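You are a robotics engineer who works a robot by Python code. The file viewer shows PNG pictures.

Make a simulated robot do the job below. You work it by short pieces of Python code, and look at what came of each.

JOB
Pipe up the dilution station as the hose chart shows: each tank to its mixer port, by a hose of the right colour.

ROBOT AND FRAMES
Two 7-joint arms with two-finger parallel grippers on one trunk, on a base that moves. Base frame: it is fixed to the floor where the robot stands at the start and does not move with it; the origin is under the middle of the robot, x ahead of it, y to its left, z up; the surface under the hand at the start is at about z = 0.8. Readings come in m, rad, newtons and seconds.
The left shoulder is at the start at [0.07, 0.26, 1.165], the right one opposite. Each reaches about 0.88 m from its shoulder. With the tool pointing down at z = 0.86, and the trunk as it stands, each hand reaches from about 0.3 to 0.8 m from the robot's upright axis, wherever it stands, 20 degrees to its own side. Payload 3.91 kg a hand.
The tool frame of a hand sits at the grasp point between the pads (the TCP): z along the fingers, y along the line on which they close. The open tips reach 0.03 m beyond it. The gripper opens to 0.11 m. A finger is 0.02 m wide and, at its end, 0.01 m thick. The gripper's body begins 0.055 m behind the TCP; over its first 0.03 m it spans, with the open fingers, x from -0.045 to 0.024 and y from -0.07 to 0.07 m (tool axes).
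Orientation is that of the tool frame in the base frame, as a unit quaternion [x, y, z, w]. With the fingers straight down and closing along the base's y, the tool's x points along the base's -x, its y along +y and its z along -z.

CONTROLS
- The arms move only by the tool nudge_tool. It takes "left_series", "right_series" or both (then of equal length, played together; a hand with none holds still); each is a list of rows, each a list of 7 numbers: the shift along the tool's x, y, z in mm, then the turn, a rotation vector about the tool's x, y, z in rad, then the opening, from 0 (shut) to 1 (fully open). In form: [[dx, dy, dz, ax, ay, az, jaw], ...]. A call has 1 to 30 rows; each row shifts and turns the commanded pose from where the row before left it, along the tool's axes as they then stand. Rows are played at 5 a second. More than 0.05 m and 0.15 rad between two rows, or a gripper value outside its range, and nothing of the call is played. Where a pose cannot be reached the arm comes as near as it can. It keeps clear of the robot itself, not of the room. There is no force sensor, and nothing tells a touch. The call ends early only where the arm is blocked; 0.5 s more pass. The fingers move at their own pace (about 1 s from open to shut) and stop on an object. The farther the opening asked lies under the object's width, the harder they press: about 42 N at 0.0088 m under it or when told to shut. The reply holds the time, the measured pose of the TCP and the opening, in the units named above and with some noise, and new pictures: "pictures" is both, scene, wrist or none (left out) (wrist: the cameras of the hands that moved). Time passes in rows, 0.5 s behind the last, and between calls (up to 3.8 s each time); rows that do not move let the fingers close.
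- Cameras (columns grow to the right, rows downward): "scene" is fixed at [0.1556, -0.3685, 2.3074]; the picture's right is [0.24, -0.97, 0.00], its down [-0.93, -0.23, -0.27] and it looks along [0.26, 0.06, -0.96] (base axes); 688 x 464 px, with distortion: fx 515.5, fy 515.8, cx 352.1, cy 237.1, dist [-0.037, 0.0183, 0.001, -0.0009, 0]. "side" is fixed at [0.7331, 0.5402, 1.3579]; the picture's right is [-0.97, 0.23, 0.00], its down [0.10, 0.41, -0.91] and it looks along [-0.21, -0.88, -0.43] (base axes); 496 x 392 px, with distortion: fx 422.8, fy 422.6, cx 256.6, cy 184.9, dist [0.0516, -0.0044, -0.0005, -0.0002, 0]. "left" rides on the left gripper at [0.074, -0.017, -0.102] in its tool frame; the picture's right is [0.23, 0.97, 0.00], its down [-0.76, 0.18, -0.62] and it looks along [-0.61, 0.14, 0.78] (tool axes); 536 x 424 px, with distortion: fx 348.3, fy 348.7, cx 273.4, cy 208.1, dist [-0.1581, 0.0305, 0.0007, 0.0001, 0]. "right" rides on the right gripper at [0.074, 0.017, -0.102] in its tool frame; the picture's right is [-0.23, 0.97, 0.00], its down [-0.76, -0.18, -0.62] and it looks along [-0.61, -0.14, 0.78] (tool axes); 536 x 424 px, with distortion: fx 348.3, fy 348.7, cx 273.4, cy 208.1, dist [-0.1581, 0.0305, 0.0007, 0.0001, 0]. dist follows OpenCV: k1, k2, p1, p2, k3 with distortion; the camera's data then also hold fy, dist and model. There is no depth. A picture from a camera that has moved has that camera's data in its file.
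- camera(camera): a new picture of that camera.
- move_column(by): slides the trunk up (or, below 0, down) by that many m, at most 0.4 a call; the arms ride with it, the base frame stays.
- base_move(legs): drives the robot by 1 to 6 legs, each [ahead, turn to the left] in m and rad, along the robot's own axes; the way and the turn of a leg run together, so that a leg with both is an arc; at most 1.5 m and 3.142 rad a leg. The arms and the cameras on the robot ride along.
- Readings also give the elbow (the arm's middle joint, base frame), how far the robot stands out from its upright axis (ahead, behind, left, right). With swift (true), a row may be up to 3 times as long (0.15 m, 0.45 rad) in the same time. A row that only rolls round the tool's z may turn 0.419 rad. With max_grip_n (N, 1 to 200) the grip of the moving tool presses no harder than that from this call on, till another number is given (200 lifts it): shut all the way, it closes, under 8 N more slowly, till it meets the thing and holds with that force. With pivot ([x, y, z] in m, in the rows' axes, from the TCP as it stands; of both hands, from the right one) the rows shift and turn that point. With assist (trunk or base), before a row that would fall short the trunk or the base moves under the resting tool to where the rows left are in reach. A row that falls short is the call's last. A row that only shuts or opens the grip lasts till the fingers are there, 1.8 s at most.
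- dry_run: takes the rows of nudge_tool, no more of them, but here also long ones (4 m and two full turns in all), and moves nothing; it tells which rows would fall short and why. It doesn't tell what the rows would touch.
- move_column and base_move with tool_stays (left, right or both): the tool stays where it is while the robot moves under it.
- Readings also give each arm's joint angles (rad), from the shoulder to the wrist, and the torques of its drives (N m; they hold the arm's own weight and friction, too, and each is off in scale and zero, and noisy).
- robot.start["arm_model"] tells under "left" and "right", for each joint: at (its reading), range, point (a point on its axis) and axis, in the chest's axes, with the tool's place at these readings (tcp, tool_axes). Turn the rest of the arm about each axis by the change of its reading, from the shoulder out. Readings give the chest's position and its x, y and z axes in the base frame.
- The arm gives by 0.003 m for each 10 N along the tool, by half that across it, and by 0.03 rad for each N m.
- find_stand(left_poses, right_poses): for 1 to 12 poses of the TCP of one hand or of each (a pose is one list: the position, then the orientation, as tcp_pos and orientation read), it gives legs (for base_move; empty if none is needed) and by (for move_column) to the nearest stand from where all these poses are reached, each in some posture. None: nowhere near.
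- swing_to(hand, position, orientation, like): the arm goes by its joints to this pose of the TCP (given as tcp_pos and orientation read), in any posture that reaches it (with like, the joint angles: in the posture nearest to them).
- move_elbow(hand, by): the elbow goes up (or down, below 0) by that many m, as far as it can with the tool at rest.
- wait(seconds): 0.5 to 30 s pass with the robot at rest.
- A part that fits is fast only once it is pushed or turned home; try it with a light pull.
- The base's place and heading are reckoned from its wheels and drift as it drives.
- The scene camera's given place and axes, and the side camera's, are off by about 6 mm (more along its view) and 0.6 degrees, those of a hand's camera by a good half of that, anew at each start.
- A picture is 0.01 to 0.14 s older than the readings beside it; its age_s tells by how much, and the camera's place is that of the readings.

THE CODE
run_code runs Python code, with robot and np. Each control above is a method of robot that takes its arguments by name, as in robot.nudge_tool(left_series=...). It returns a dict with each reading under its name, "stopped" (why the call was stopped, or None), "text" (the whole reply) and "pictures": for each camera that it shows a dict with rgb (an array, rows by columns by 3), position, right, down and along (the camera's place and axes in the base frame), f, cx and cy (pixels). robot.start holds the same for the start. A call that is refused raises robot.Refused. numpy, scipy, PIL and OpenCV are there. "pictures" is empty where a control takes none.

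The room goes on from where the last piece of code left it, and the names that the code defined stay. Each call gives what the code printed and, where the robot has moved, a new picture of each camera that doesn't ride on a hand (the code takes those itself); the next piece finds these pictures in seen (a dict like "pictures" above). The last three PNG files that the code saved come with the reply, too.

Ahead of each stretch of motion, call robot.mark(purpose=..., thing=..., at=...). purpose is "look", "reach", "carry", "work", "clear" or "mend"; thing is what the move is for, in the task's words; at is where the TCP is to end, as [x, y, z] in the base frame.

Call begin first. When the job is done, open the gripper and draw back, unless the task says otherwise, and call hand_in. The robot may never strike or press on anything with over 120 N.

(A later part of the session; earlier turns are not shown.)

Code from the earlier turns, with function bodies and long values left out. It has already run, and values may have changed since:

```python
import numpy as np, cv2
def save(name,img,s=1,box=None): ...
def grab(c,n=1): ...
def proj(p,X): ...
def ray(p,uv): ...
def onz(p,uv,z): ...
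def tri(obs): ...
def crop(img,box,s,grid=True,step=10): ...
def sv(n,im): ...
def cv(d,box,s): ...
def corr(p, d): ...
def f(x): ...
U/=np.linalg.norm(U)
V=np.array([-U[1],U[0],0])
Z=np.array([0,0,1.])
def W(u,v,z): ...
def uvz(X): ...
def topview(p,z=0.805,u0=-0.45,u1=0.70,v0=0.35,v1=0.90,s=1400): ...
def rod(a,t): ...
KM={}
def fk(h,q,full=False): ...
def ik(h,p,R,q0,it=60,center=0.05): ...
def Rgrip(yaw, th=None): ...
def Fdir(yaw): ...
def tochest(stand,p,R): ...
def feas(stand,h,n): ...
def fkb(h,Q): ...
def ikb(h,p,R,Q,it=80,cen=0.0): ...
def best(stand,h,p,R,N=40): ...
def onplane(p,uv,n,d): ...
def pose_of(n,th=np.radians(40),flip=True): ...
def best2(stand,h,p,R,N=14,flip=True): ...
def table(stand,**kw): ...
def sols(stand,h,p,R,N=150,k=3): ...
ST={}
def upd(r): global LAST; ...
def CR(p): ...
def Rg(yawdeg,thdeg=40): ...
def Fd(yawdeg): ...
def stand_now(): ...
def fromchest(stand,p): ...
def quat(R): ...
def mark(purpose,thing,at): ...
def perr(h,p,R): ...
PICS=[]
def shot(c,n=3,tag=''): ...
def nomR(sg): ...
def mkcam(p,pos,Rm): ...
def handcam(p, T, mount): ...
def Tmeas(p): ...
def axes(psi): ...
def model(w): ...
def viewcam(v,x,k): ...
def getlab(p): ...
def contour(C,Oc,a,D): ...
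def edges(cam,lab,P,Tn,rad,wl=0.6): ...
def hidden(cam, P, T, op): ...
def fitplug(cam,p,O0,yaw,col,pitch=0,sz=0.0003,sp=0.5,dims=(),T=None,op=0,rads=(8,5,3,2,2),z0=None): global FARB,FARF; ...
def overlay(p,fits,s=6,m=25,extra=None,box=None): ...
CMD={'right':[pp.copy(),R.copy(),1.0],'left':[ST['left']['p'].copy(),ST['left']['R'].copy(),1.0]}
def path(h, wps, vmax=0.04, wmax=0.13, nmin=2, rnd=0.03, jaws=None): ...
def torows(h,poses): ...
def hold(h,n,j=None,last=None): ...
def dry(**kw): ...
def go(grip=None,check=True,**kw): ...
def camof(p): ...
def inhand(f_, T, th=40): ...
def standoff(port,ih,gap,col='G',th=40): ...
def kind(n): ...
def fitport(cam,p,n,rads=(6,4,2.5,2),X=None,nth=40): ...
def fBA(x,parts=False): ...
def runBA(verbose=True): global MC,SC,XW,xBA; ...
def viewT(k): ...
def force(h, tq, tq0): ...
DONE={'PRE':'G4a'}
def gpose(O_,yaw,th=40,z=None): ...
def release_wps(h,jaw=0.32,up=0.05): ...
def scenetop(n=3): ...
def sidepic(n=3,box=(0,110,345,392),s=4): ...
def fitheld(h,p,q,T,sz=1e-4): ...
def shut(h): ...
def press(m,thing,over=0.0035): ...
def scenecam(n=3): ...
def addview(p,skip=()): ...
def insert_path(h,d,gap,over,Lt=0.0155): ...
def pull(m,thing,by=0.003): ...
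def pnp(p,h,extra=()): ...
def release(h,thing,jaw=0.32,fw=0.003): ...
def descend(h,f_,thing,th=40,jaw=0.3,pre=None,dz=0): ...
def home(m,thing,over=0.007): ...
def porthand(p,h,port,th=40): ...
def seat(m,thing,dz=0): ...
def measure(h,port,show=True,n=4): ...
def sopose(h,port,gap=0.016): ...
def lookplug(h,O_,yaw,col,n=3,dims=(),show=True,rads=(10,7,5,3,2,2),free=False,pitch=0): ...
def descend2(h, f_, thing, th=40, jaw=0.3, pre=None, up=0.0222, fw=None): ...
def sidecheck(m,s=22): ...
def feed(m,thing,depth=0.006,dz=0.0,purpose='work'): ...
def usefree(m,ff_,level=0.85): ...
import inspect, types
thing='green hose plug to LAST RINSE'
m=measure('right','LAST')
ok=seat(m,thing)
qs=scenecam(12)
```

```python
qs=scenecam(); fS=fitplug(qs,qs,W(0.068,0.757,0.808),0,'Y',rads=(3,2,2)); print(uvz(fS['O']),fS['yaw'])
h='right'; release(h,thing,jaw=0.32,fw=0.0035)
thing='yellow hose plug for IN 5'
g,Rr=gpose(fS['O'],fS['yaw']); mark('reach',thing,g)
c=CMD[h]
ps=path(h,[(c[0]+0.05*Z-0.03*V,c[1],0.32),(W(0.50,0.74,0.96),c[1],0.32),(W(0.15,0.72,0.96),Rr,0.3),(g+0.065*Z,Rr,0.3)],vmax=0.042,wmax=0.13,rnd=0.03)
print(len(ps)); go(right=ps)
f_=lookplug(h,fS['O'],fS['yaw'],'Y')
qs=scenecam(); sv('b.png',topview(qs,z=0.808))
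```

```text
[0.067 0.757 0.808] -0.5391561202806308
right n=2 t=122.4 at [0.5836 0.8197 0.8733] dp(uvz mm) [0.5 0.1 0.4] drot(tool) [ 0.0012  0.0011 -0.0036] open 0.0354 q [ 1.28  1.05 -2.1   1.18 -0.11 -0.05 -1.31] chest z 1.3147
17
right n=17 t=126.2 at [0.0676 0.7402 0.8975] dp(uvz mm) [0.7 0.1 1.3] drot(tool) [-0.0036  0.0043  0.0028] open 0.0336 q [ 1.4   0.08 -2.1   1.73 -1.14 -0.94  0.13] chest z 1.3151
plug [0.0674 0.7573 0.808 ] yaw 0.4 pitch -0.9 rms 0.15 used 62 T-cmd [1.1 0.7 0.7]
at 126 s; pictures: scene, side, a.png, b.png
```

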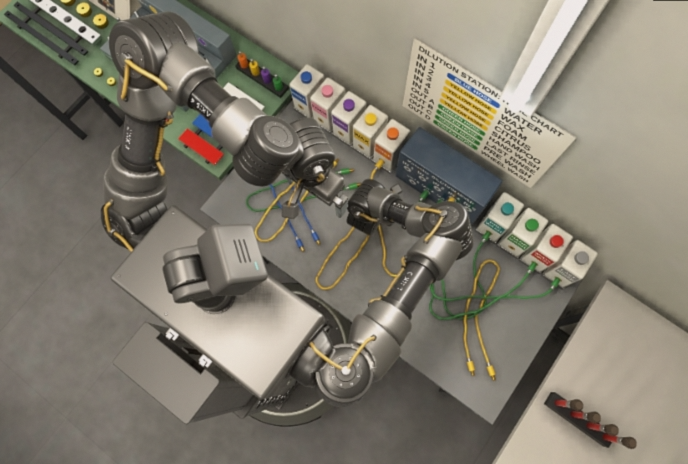

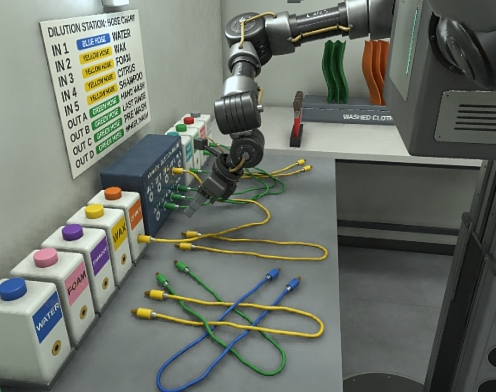

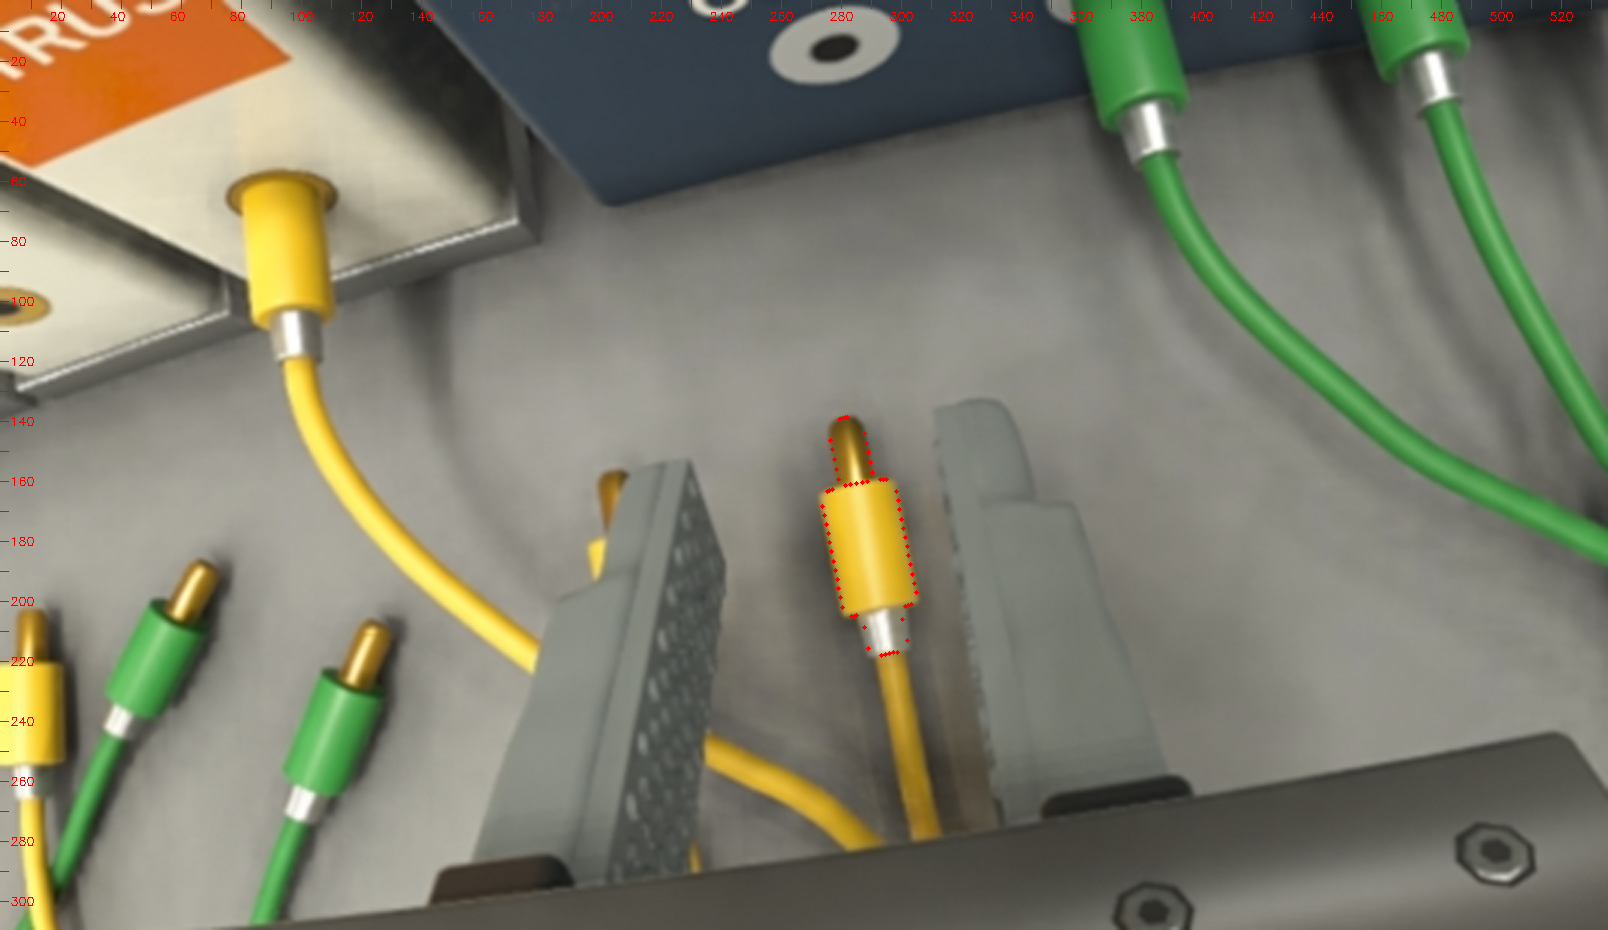

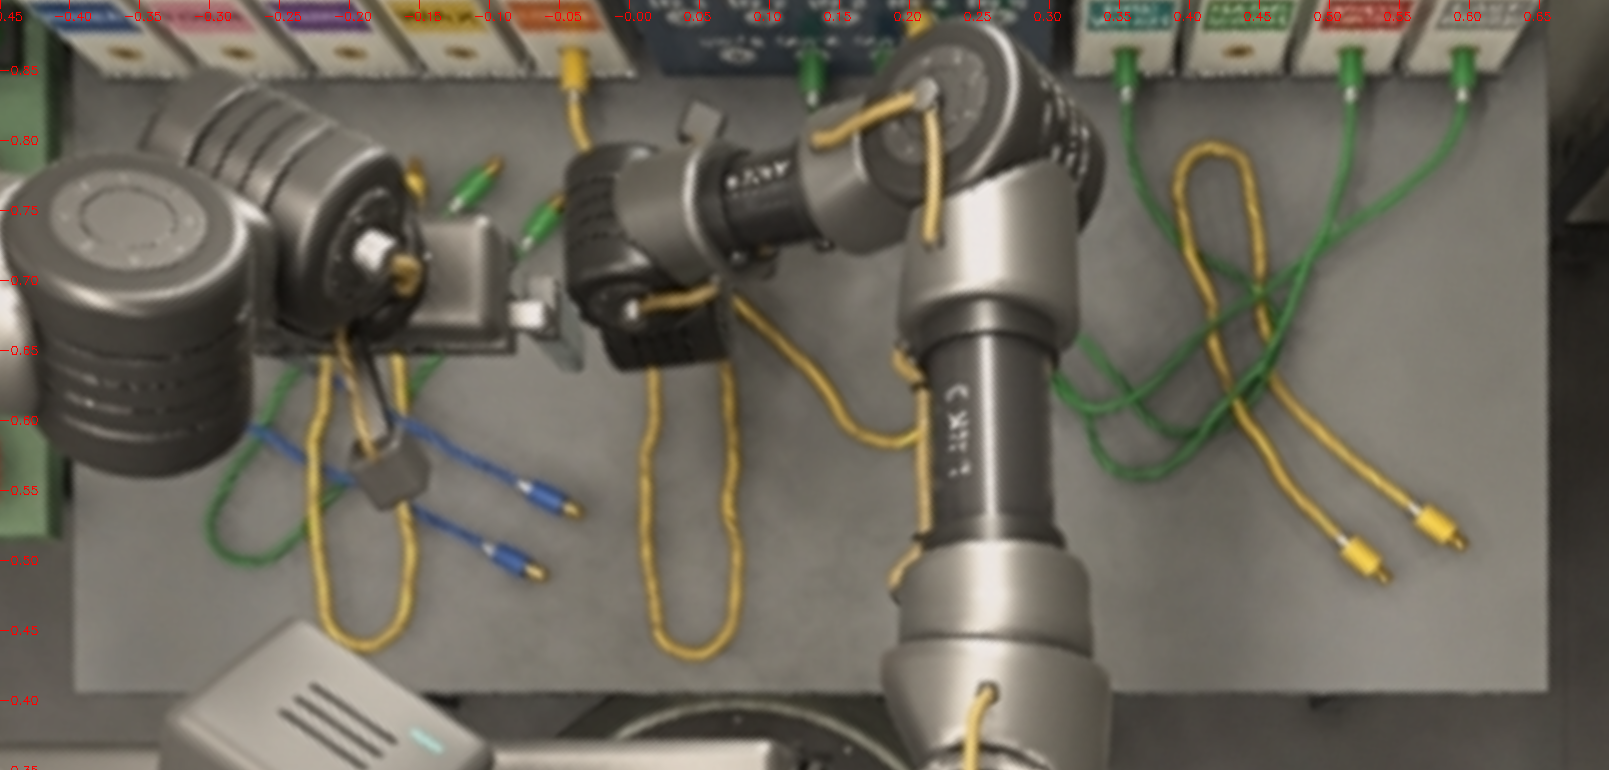

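```python
f2=descend(h,f_,thing,jaw=0.28); f3=shut(h)
tg,Rr=sopose(h,'IN5'); mark('carry',thing,tg); c=CMD[h]
ps=path(h,[(c[0]+0.05*Z-0.015*V+0.005*U,c[1],0),(W(0.17,0.715,0.96),Rr,0),(W(0.255,0.745,0.95),Rr,0),(tg,Rr,0)],vmax=0.033,rnd=0.025)
go(right=ps)
m=measure(h,'IN5')
qs=scenecam(); sv('b.png',topview(qs,z=0.808)); sv('c.png',sidepic(4,(100,110,340,290),6))
```

```text
right n=5 t=127.6 at [0.0667 0.7394 0.8324] dp(uvz mm) [ 0.2 -0.3  1.2] drot(tool) [-0.0046  0.0033  0.001 ] open 0.0306 q [ 1.3   0.06 -2.21  1.58 -0.86 -0.97 -0.09] chest z 1.3144
straddle: size-based [ 17.7  -0.6 -22.6] [ 0.3 -0.1] rms 0.12 | table-based up -23.2
right n=1 t=128.3 at [0.0668 0.7396 0.8323] dp(uvz mm) [ 0.3 -0.2  1.1] drot(tool) [-0.0021  0.0031 -0.0002] open 0.0145 q [ 1.3   0.06 -2.21  1.58 -0.85 -0.97 -0.09] chest z 1.3144
held [ 17.6  -0.  -22.8] [ 0.2 -0. ] rms 0.09
right n=11 t=131.0 at [0.2624 0.7839 0.9361] dp(uvz mm) [-0.1 -0.8  2.1] drot(tool) [0.0002 0.0027 0.0002] open 0.0145 q [ 1.49  0.69 -2.12  1.89 -0.61 -0.85 -0.63] chest z 1.3166
pose corr [ 0.9  0.1 -0.1] [0.  0.7 0.6] [('IN3', 1.0), ('IN5', 1.0), ('OUTA', 1.0)] [-0.02 -0.   12.16]
held [ 17.6   0.4 -22.9] [-0.9 -0.3] rms 0.17 up: grasp -22.8 size-based -23.0 yaw -1.0
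OFFSET du -0.8 dz -2.1 gap 16.6 T-cmd [ 1.7 -0.3  0.9]
at 131 s; pictures: scene, side, a.png, b.png, c.png
```

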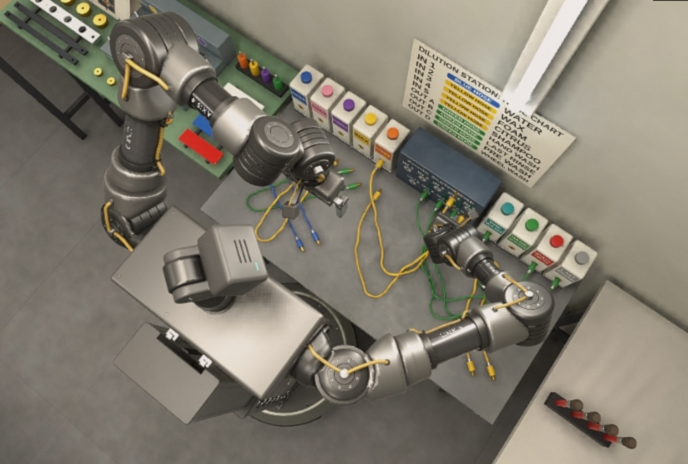

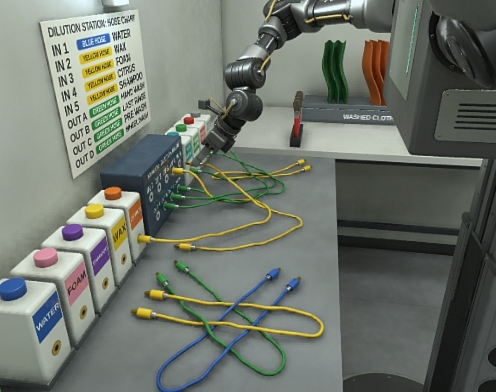

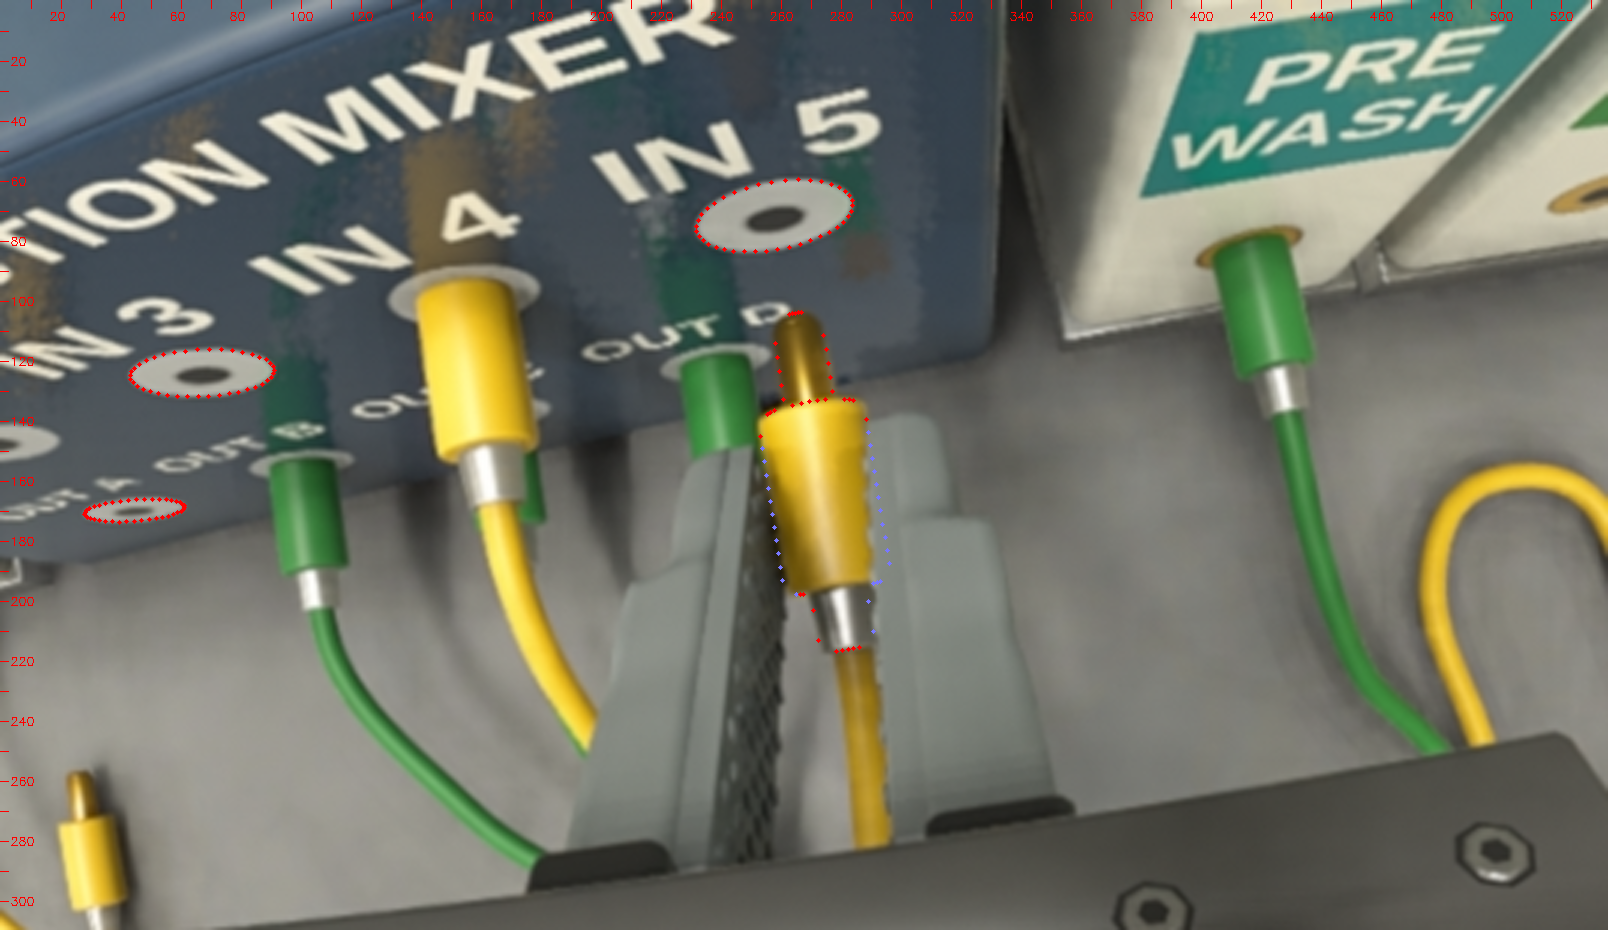

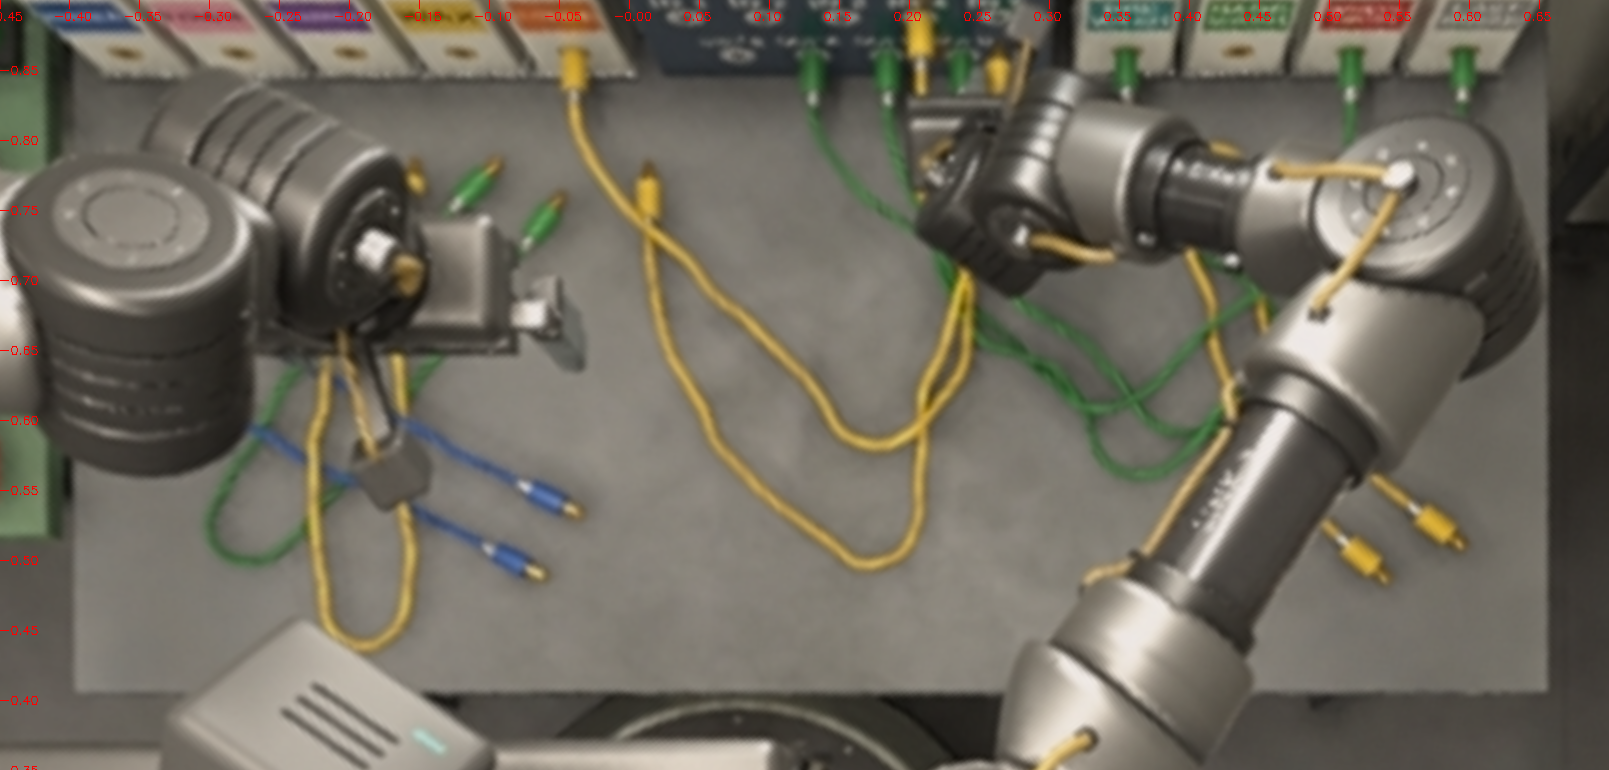

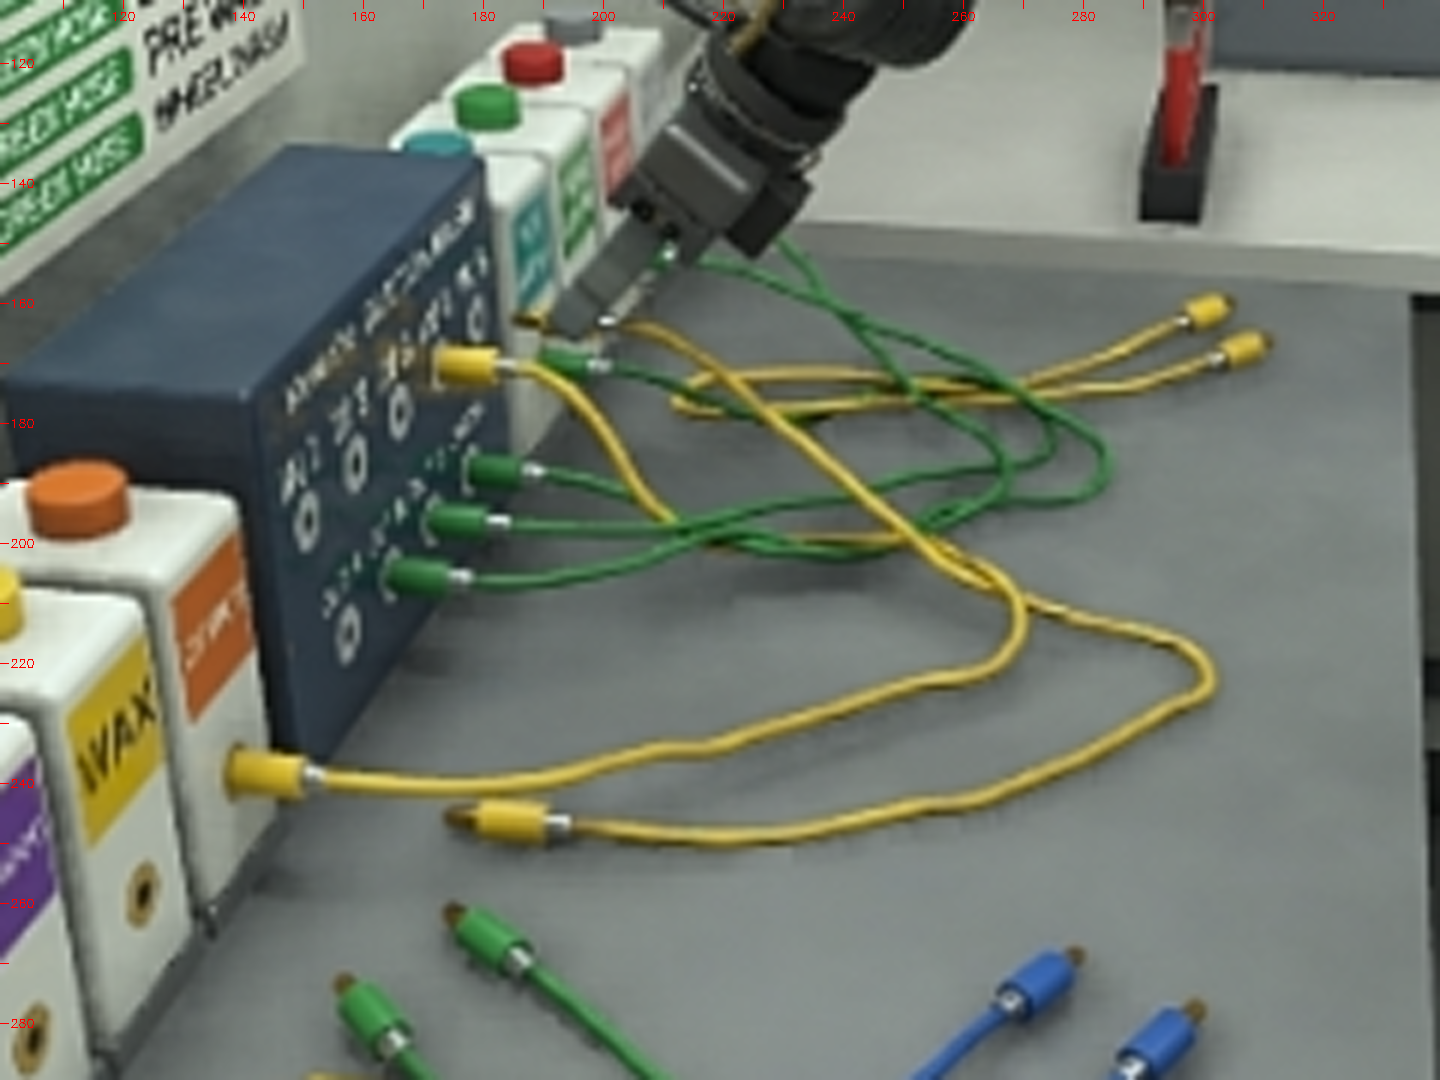

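```python
ok=seat(m,thing); print(ok)
```

```text
right n=5 t=132.5 at [0.2632 0.8057 0.9329] dp(uvz mm) [ 1.4 -2.5  1. ] drot(tool) [-0.0017  0.003  -0.0004] open 0.0145 q [ 1.49  0.66 -2.1   1.81 -0.6  -0.8  -0.66] chest z 1.3167
force [-1.3  3.3 -3. ]
tip-port (u,v,z mm), if the plug has not slipped [ 0.1  5.2 -0.1] ['IN3', 'IN5', 'OUTA']
right n=3 t=133.6 at [0.2627 0.816  0.934 ] dp(uvz mm) [ 1.  -7.8  2.1] drot(tool) [-0.0008 -0.0071 -0.0026] open 0.0145 q [ 1.49  0.65 -2.09  1.76 -0.6  -0.75 -0.68] chest z 1.3164
push force [-1.3 13.5 -2.7]
seated: port in hand (array([ 28.1,  -4.9, -18.2]), ['IN3', 'IN5']) plug [ 17.6   0.4 -22.9]
right n=2 t=134.3 at [0.2642 0.8152 0.9328] dp(uvz mm) [2.5 1.9 0.9] drot(tool) [-0.0018  0.0072  0.002 ] open 0.0145 q [ 1.48  0.66 -2.09  1.78 -0.59 -0.78 -0.68] chest z 1.3156
force change [  0.2 -18.6   1.4] tcp moved [ 1.5 -0.8 -1.2]
pulled: port in hand (array([ 28.2,  -3.7, -20. ]), ['IN3', 'IN5'])
True
at 134 s; pictures: scene, side, a.png
```

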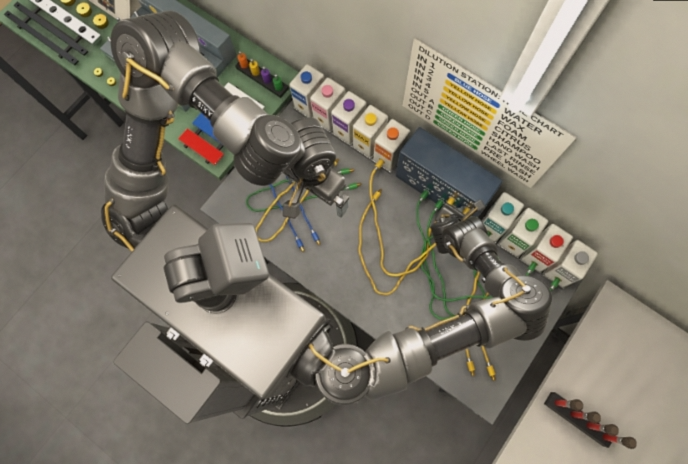

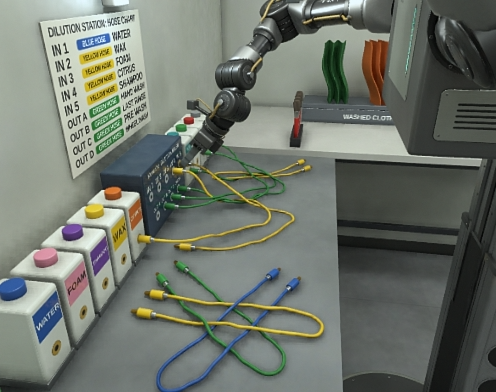

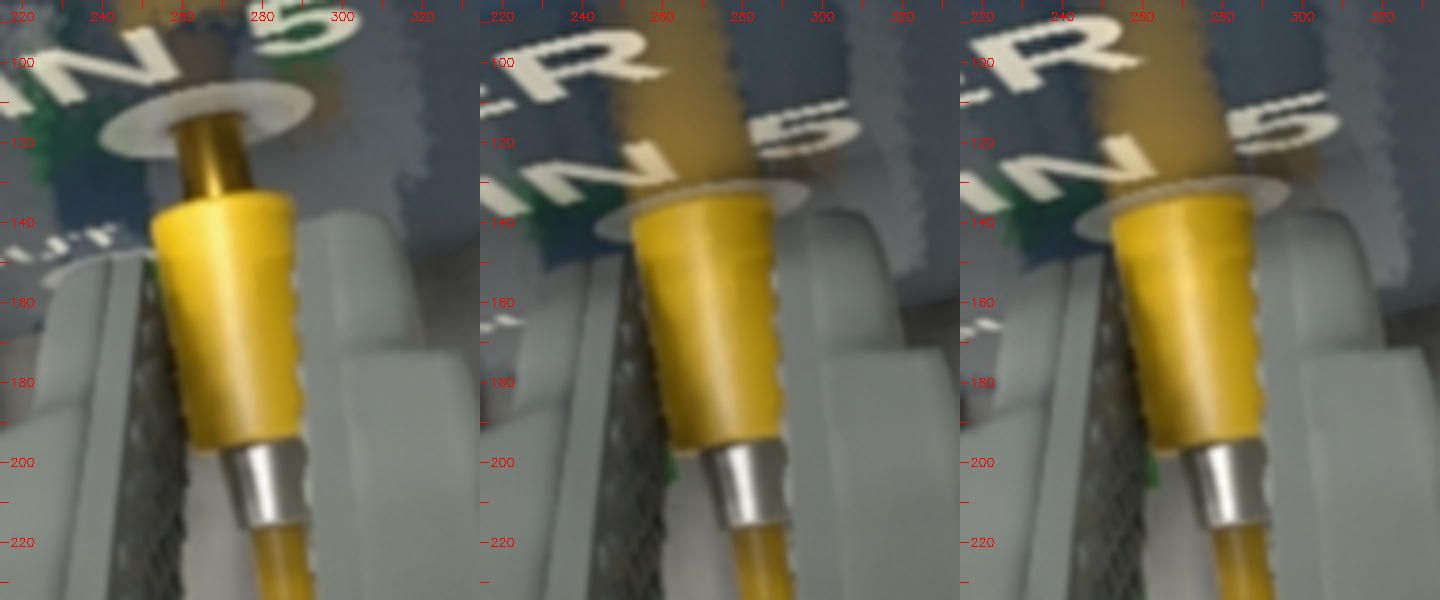

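```python
DONE['IN5']='Y2b'
pS=grab('side',12); qS=dict(SC['side']); qS['rgb']=pS['rgb']; qS.pop('lab',None)
sv('a.png',topview(qS,z=0.806,u0=-0.42,u1=0.12,v0=0.40,v1=0.86,s=2400))
sv('c.png',crop(pS['rgb'],(120,240,340,392),7))
print(ST['left'], CMD['left'])
```

```text
{'p': array([ 0.4798, -0.21  ,  1.3605]), 'R': array([[-0.9271,  0.3748, -0.002 ],
       [ 0.3748,  0.9271,  0.0004],
       [ 0.002 , -0.0004, -1.    ]]), 'q': array([ 2.525,  0.045, -1.546,  1.908, -1.204,  0.906, -2.656]), 'o': 0.1098} [array([ 0.4776, -0.2081,  1.362 ]), array([[-0.9271,  0.3748, -0.0004],
       [ 0.3748,  0.9271, -0.002 ],
       [-0.0004, -0.002 , -1.    ]]), 1.0]
at 134 s; pictures: a.png, c.png
```

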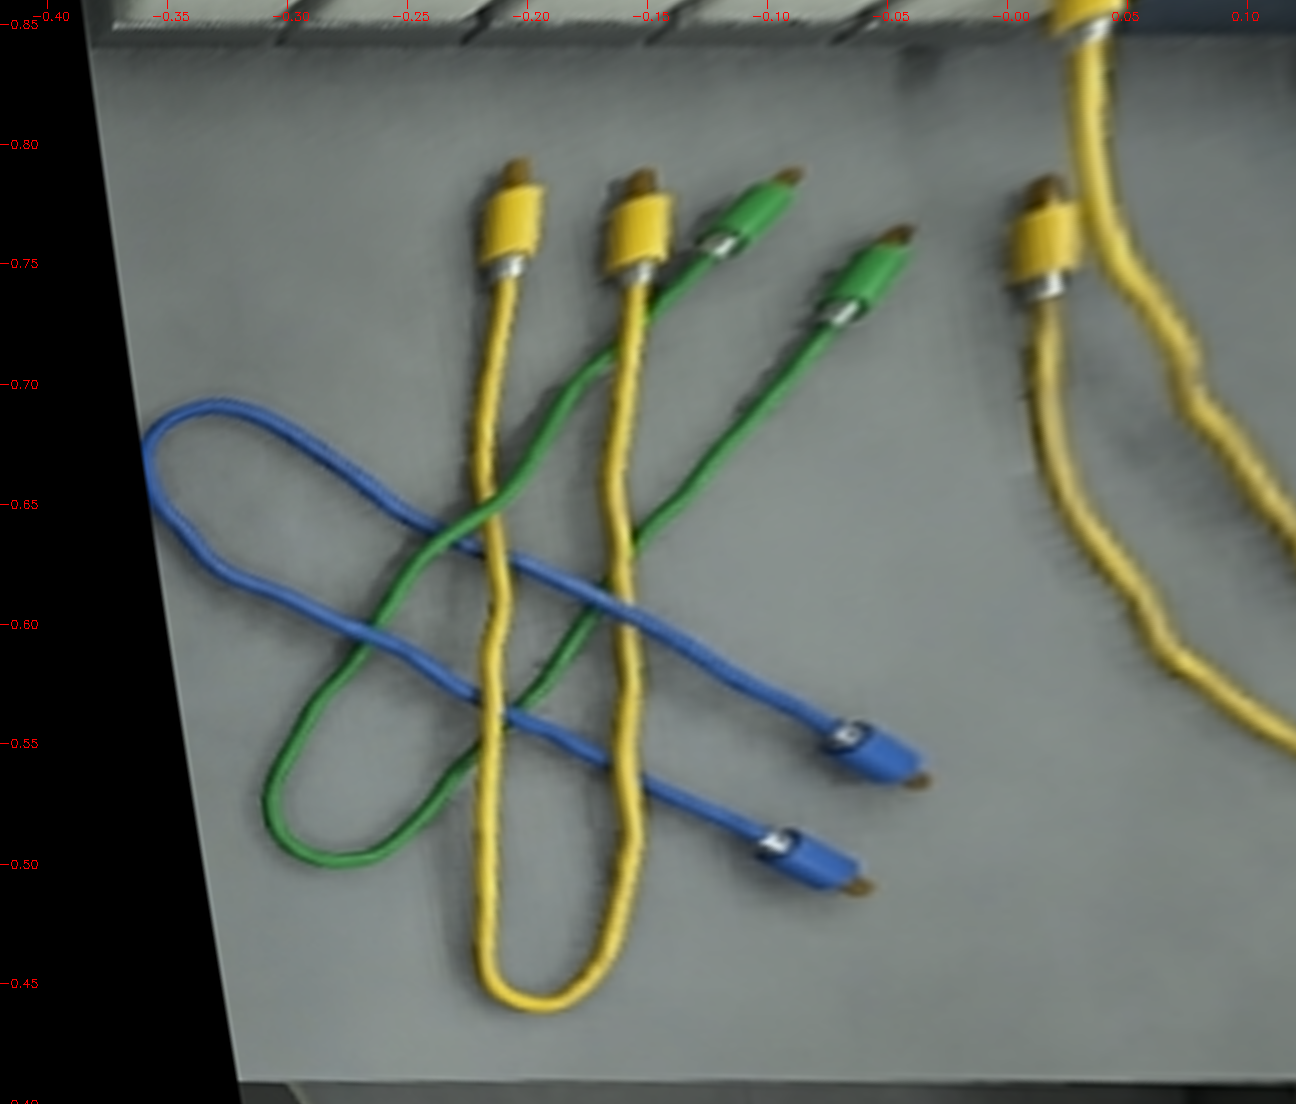

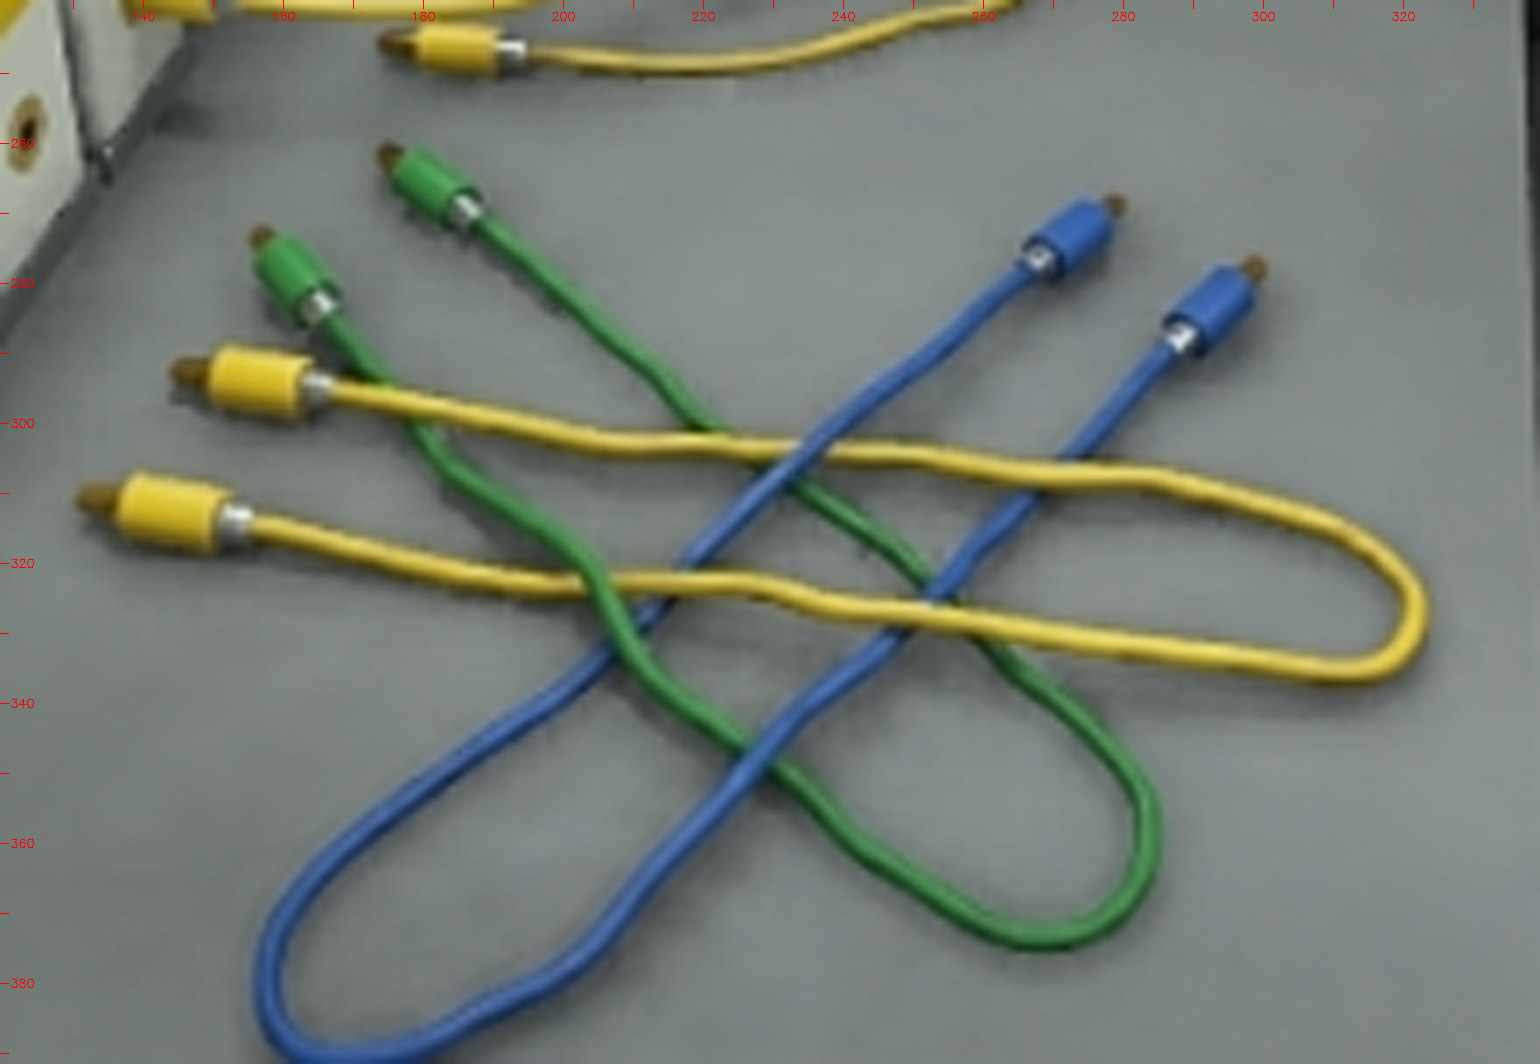

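```python
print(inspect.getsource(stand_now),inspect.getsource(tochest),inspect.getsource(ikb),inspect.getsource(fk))
st=stand_now(); print(st)
np.set_printoptions(precision=2,suppress=True,linewidth=200)
PL=dict(G1a=(-0.110,0.768,-43),G1b=(-0.061,0.742,-38),Y1a=(-0.209,0.765,-3),Y1b=(-0.157,0.762,-3),B1=(-0.058,0.546,-117),B2=(-0.084,0.502,-115),Y2a=(0.014,0.757,0))
def show(h,p,R,nm,st=st):
    o=sols(st,h,p,R,N=120,k=3); print(nm,h,[(np.round(a,2).tolist(),round(float(b),2)) for a,b,c in o])
for nm in ['G1a','G1b']:
    for th in (40,33):
        u,v,y=PL[nm]; g,Rr=gpose(W(u,v,0.808),y,th); show('right',g,Rr,nm+' th%d'%th)
for nm in PL:
    u,v,y=PL[nm]; g,Rr=gpose(W(u,v,0.808),y); show('left',g,Rr,nm)
for nm in ['OUTA','IN3','IN1','WATER','FOAM','SHAMPOO','IN2','WAX']:
    show('left',XW[nm]-0.023*V+0.023*Z,Rg(0),nm)
print(KM['left']['rng'].T, KM['right']['rng'].T)
```

```text
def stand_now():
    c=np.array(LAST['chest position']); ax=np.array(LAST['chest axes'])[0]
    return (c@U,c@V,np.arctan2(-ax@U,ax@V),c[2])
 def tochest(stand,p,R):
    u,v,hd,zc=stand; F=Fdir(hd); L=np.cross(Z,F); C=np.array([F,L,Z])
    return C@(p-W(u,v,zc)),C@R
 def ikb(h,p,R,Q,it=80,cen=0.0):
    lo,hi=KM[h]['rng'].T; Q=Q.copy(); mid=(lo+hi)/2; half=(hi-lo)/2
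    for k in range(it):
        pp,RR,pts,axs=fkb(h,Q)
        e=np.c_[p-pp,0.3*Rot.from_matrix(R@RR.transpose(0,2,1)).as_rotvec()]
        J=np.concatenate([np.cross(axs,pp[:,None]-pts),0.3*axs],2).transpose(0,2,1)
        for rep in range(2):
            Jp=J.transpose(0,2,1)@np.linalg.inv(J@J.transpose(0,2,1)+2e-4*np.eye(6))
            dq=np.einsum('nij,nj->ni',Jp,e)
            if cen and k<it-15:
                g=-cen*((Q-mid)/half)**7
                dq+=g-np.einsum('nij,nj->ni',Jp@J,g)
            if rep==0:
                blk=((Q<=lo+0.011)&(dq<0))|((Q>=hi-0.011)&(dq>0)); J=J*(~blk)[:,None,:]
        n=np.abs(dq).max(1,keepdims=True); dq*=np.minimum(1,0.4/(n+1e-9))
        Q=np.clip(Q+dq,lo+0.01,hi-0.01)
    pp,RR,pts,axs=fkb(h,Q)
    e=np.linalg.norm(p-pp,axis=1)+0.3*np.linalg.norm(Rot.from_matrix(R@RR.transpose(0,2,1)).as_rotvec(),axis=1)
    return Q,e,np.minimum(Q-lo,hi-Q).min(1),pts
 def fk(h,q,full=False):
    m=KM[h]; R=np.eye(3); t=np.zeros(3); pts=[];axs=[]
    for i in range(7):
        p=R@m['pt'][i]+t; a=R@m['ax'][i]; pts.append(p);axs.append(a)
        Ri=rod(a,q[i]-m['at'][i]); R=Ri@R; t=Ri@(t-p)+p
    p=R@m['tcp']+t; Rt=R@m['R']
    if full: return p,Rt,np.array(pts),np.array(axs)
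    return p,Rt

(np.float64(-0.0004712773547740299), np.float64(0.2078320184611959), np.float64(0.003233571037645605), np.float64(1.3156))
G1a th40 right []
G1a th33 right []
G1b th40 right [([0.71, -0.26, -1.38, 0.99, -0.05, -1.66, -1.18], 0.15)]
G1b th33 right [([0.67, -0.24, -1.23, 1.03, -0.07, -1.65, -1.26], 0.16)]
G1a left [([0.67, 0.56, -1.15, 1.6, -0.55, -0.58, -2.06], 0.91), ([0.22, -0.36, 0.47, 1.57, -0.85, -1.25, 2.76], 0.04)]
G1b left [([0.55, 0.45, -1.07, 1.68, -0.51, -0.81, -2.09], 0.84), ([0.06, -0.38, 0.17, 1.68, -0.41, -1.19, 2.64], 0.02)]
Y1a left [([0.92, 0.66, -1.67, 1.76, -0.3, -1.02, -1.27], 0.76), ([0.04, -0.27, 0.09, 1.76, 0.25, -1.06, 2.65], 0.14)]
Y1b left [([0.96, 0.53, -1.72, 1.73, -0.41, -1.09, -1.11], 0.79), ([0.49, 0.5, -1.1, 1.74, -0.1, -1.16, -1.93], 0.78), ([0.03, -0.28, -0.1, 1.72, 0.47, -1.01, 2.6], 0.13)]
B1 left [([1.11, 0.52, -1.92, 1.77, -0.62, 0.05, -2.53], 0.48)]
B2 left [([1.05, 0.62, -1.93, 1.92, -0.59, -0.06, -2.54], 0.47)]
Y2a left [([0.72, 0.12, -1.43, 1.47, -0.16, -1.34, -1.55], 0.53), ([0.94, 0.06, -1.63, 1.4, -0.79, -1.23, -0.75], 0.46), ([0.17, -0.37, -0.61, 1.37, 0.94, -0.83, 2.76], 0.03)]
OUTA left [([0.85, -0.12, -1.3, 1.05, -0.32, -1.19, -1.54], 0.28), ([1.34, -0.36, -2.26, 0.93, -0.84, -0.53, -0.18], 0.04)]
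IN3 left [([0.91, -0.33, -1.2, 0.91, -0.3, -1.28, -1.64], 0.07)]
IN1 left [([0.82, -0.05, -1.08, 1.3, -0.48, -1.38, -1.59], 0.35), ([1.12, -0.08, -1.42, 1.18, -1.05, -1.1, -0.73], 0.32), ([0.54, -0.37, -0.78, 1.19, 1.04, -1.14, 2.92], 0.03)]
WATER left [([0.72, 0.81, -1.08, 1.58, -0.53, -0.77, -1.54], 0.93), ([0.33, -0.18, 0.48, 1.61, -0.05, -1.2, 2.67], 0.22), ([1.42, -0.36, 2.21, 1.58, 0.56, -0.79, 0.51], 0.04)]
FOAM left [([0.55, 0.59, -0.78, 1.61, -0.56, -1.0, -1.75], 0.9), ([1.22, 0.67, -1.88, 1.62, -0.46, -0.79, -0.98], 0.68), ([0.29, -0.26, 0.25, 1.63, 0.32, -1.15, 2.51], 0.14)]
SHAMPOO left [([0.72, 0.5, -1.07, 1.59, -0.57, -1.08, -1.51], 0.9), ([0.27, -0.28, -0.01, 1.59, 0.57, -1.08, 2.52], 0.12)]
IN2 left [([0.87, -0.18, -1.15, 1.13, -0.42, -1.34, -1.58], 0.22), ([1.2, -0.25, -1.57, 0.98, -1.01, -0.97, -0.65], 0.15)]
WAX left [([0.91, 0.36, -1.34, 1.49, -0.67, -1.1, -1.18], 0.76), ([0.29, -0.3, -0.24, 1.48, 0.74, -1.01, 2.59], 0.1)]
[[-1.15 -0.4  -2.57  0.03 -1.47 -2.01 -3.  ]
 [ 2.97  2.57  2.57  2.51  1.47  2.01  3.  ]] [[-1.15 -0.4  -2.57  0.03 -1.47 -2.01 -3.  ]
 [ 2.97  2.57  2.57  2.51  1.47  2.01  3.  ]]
at 134 s; pictures: none, as the robot has not moved
```

```python
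def marg(h,p,R,st):
    o=sols(st,h,p,R,N=60,k=1); return round(float(o[0][1]),2) if o else None
T_={'rG1a':('right',)+gpose(W(-0.110,0.768,0.808),-43),'rHAND':('right',XW['HAND']-0.023*V+0.023*Z,Rg(0)),'rY4a':('right',)+gpose(W(0.525,0.503,0.808),-135),'rWAX':('right',XW['WAX']-0.023*V+0.023*Z,Rg(0)),
 'rY1b':('right',)+gpose(W(-0.157,0.762,0.808),-3),'lY2a':('left',)+gpose(W(0.014,0.757,0.808),0),'lIN1':('left',XW['IN1']-0.023*V+0.023*Z,Rg(0)),'lIN3':('left',XW['IN3']-0.023*V+0.023*Z,Rg(0)),'lB1':('left',)+gpose(W(-0.058,0.546,0.808),-117)}
for hd in (0,8,15):
    for zc in (1.315,1.24):
        s_=(st[0],st[1],np.radians(hd),zc); print(hd,zc,{k:marg(*v,s_) for k,v in T_.items()})
print(LAST['text'][-1500:])
```

```text
0 1.315 {'rG1a': None, 'rHAND': 1.02, 'rY4a': 0.17, 'rWAX': 0.21, 'rY1b': 0.1, 'lY2a': 0.52, 'lIN1': 0.35, 'lIN3': 0.08, 'lB1': 0.46}
0 1.24 {'rG1a': None, 'rHAND': 0.86, 'rY4a': 0.13, 'rWAX': 0.22, 'rY1b': 0.14, 'lY2a': 0.48, 'lIN1': 0.3, 'lIN3': 0.08, 'lB1': 0.55}
8 1.315 {'rG1a': 0.07, 'rHAND': 0.91, 'rY4a': 0.28, 'rWAX': 0.39, 'rY1b': 0.27, 'lY2a': 0.38, 'lIN1': 0.2, 'lIN3': None, 'lB1': 0.45}
8 1.24 {'rG1a': 0.14, 'rHAND': 0.76, 'rY4a': 0.26, 'rWAX': 0.38, 'rY1b': 0.29, 'lY2a': 0.39, 'lIN1': 0.16, 'lIN3': None, 'lB1': 0.59}
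15 1.315 {'rG1a': 0.24, 'rHAND': 0.85, 'rY4a': 0.41, 'rWAX': 0.53, 'rY1b': 0.4, 'lY2a': 0.25, 'lIN1': 0.04, 'lIN3': None, 'lB1': 0.44}
15 1.24 {'rG1a': 0.04, 'rHAND': 0.68, 'rY4a': 0.4, 'rWAX': 0.43, 'rY1b': 0.34, 'lY2a': 0.27, 'lIN1': 0.03, 'lIN3': None, 'lB1': 0.58}
clock: 134.3
left_tcp_pos: [0.4798, -0.21, 1.3605]
left_orientation: [0.191, 0.982, 0.0, -0.001]
left_opening: 0.1098
left_joint angles: [2.525, 0.045, -1.546, 1.908, -1.204, 0.906, -2.656]
left_joint torques: [11.15, 5.71, 4.99, -5.34, -0.03, 0.05, 0.14]
left_elbow: [0.5499, 0.0424, 1.6251]
right_tcp_pos: [0.6549, -0.5527, 0.9328]
right_orientation: [0.921, -0.182, 0.339, 0.067]
right_opening: 0.0145
right_joint angles: [1.484, 0.658, -2.094, 1.784, -0.586, -0.785, -0.684]
right_joint torques: [16.42, -0.41, 7.07, 2.29, 0.2, 0.35, -0.04]
right_elbow: [0.367, -0.6571, 1.2715]
right joints allow a turn about the tool's z of: [6.283, -2.443]
trunk travel left (down, up): [-0.825, 0.115]
robot x, y, heading: [0.1881, -0.075, -0.386]
stands out: [0.636, 0.284, 0.323, 0.551]
chest position: [0.1926, -0.0781, 1.3156]
chest axes: [[0.9271, -0.3749, -0.001], [0.3749, 0.9271, 0.0004], [0.0008, -0.0007, 1.0]]
at 134 s; pictures: none, as the robot has not moved
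```

```python
np.set_printoptions(precision=4,suppress=True,linewidth=200)
qs=scenecam(6)
for nm,col in (('G1b','G'),('G1a','G')):
    u,v,y=PL[nm]; fS=fitplug(qs,qs,W(u,v,0.808),y,col,rads=(3,2,2)); print(nm,uvz(fS['O']),fS['yaw'])
c=CMD['right']
for nm in ('G1b','Y1b'):
    u,v,y=PL[nm]; g,Rr=gpose(W(u,v,0.808),y)
    ps=path('right',[(c[0]+0.04*Z-0.035*V,c[1],0.3),(W(0.15,0.73,0.975),c[1],0.3),(g+0.065*Z,Rr,0.3),(g,Rr,0.3)],vmax=0.04)
    print(nm,len(ps),dry(right=ps))
```

```text
G1b [-0.0637  0.7407  0.808 ] -35.824112211947224
G1a [-0.1122  0.767   0.808 ] -44.265916136405984
G1b 14 right hand would fall short: row 12 (row 12: the arm would meet the robot's body; short by 0.01 m and 0.017 rad; the last pose is in reach with the trunk moved by -0.05 m; with assist the robot looks for a place from which the rows are in reach)
Y1b 16 right hand would fall short: row 15 (row 15: the arm would meet the robot's body; short by 0.007 m and 0.0 rad; the last pose is in reach with the trunk moved by -0.05 m; with assist the robot looks for a place from which the rows are in reach)
at 134 s; pictures: scene, side
```

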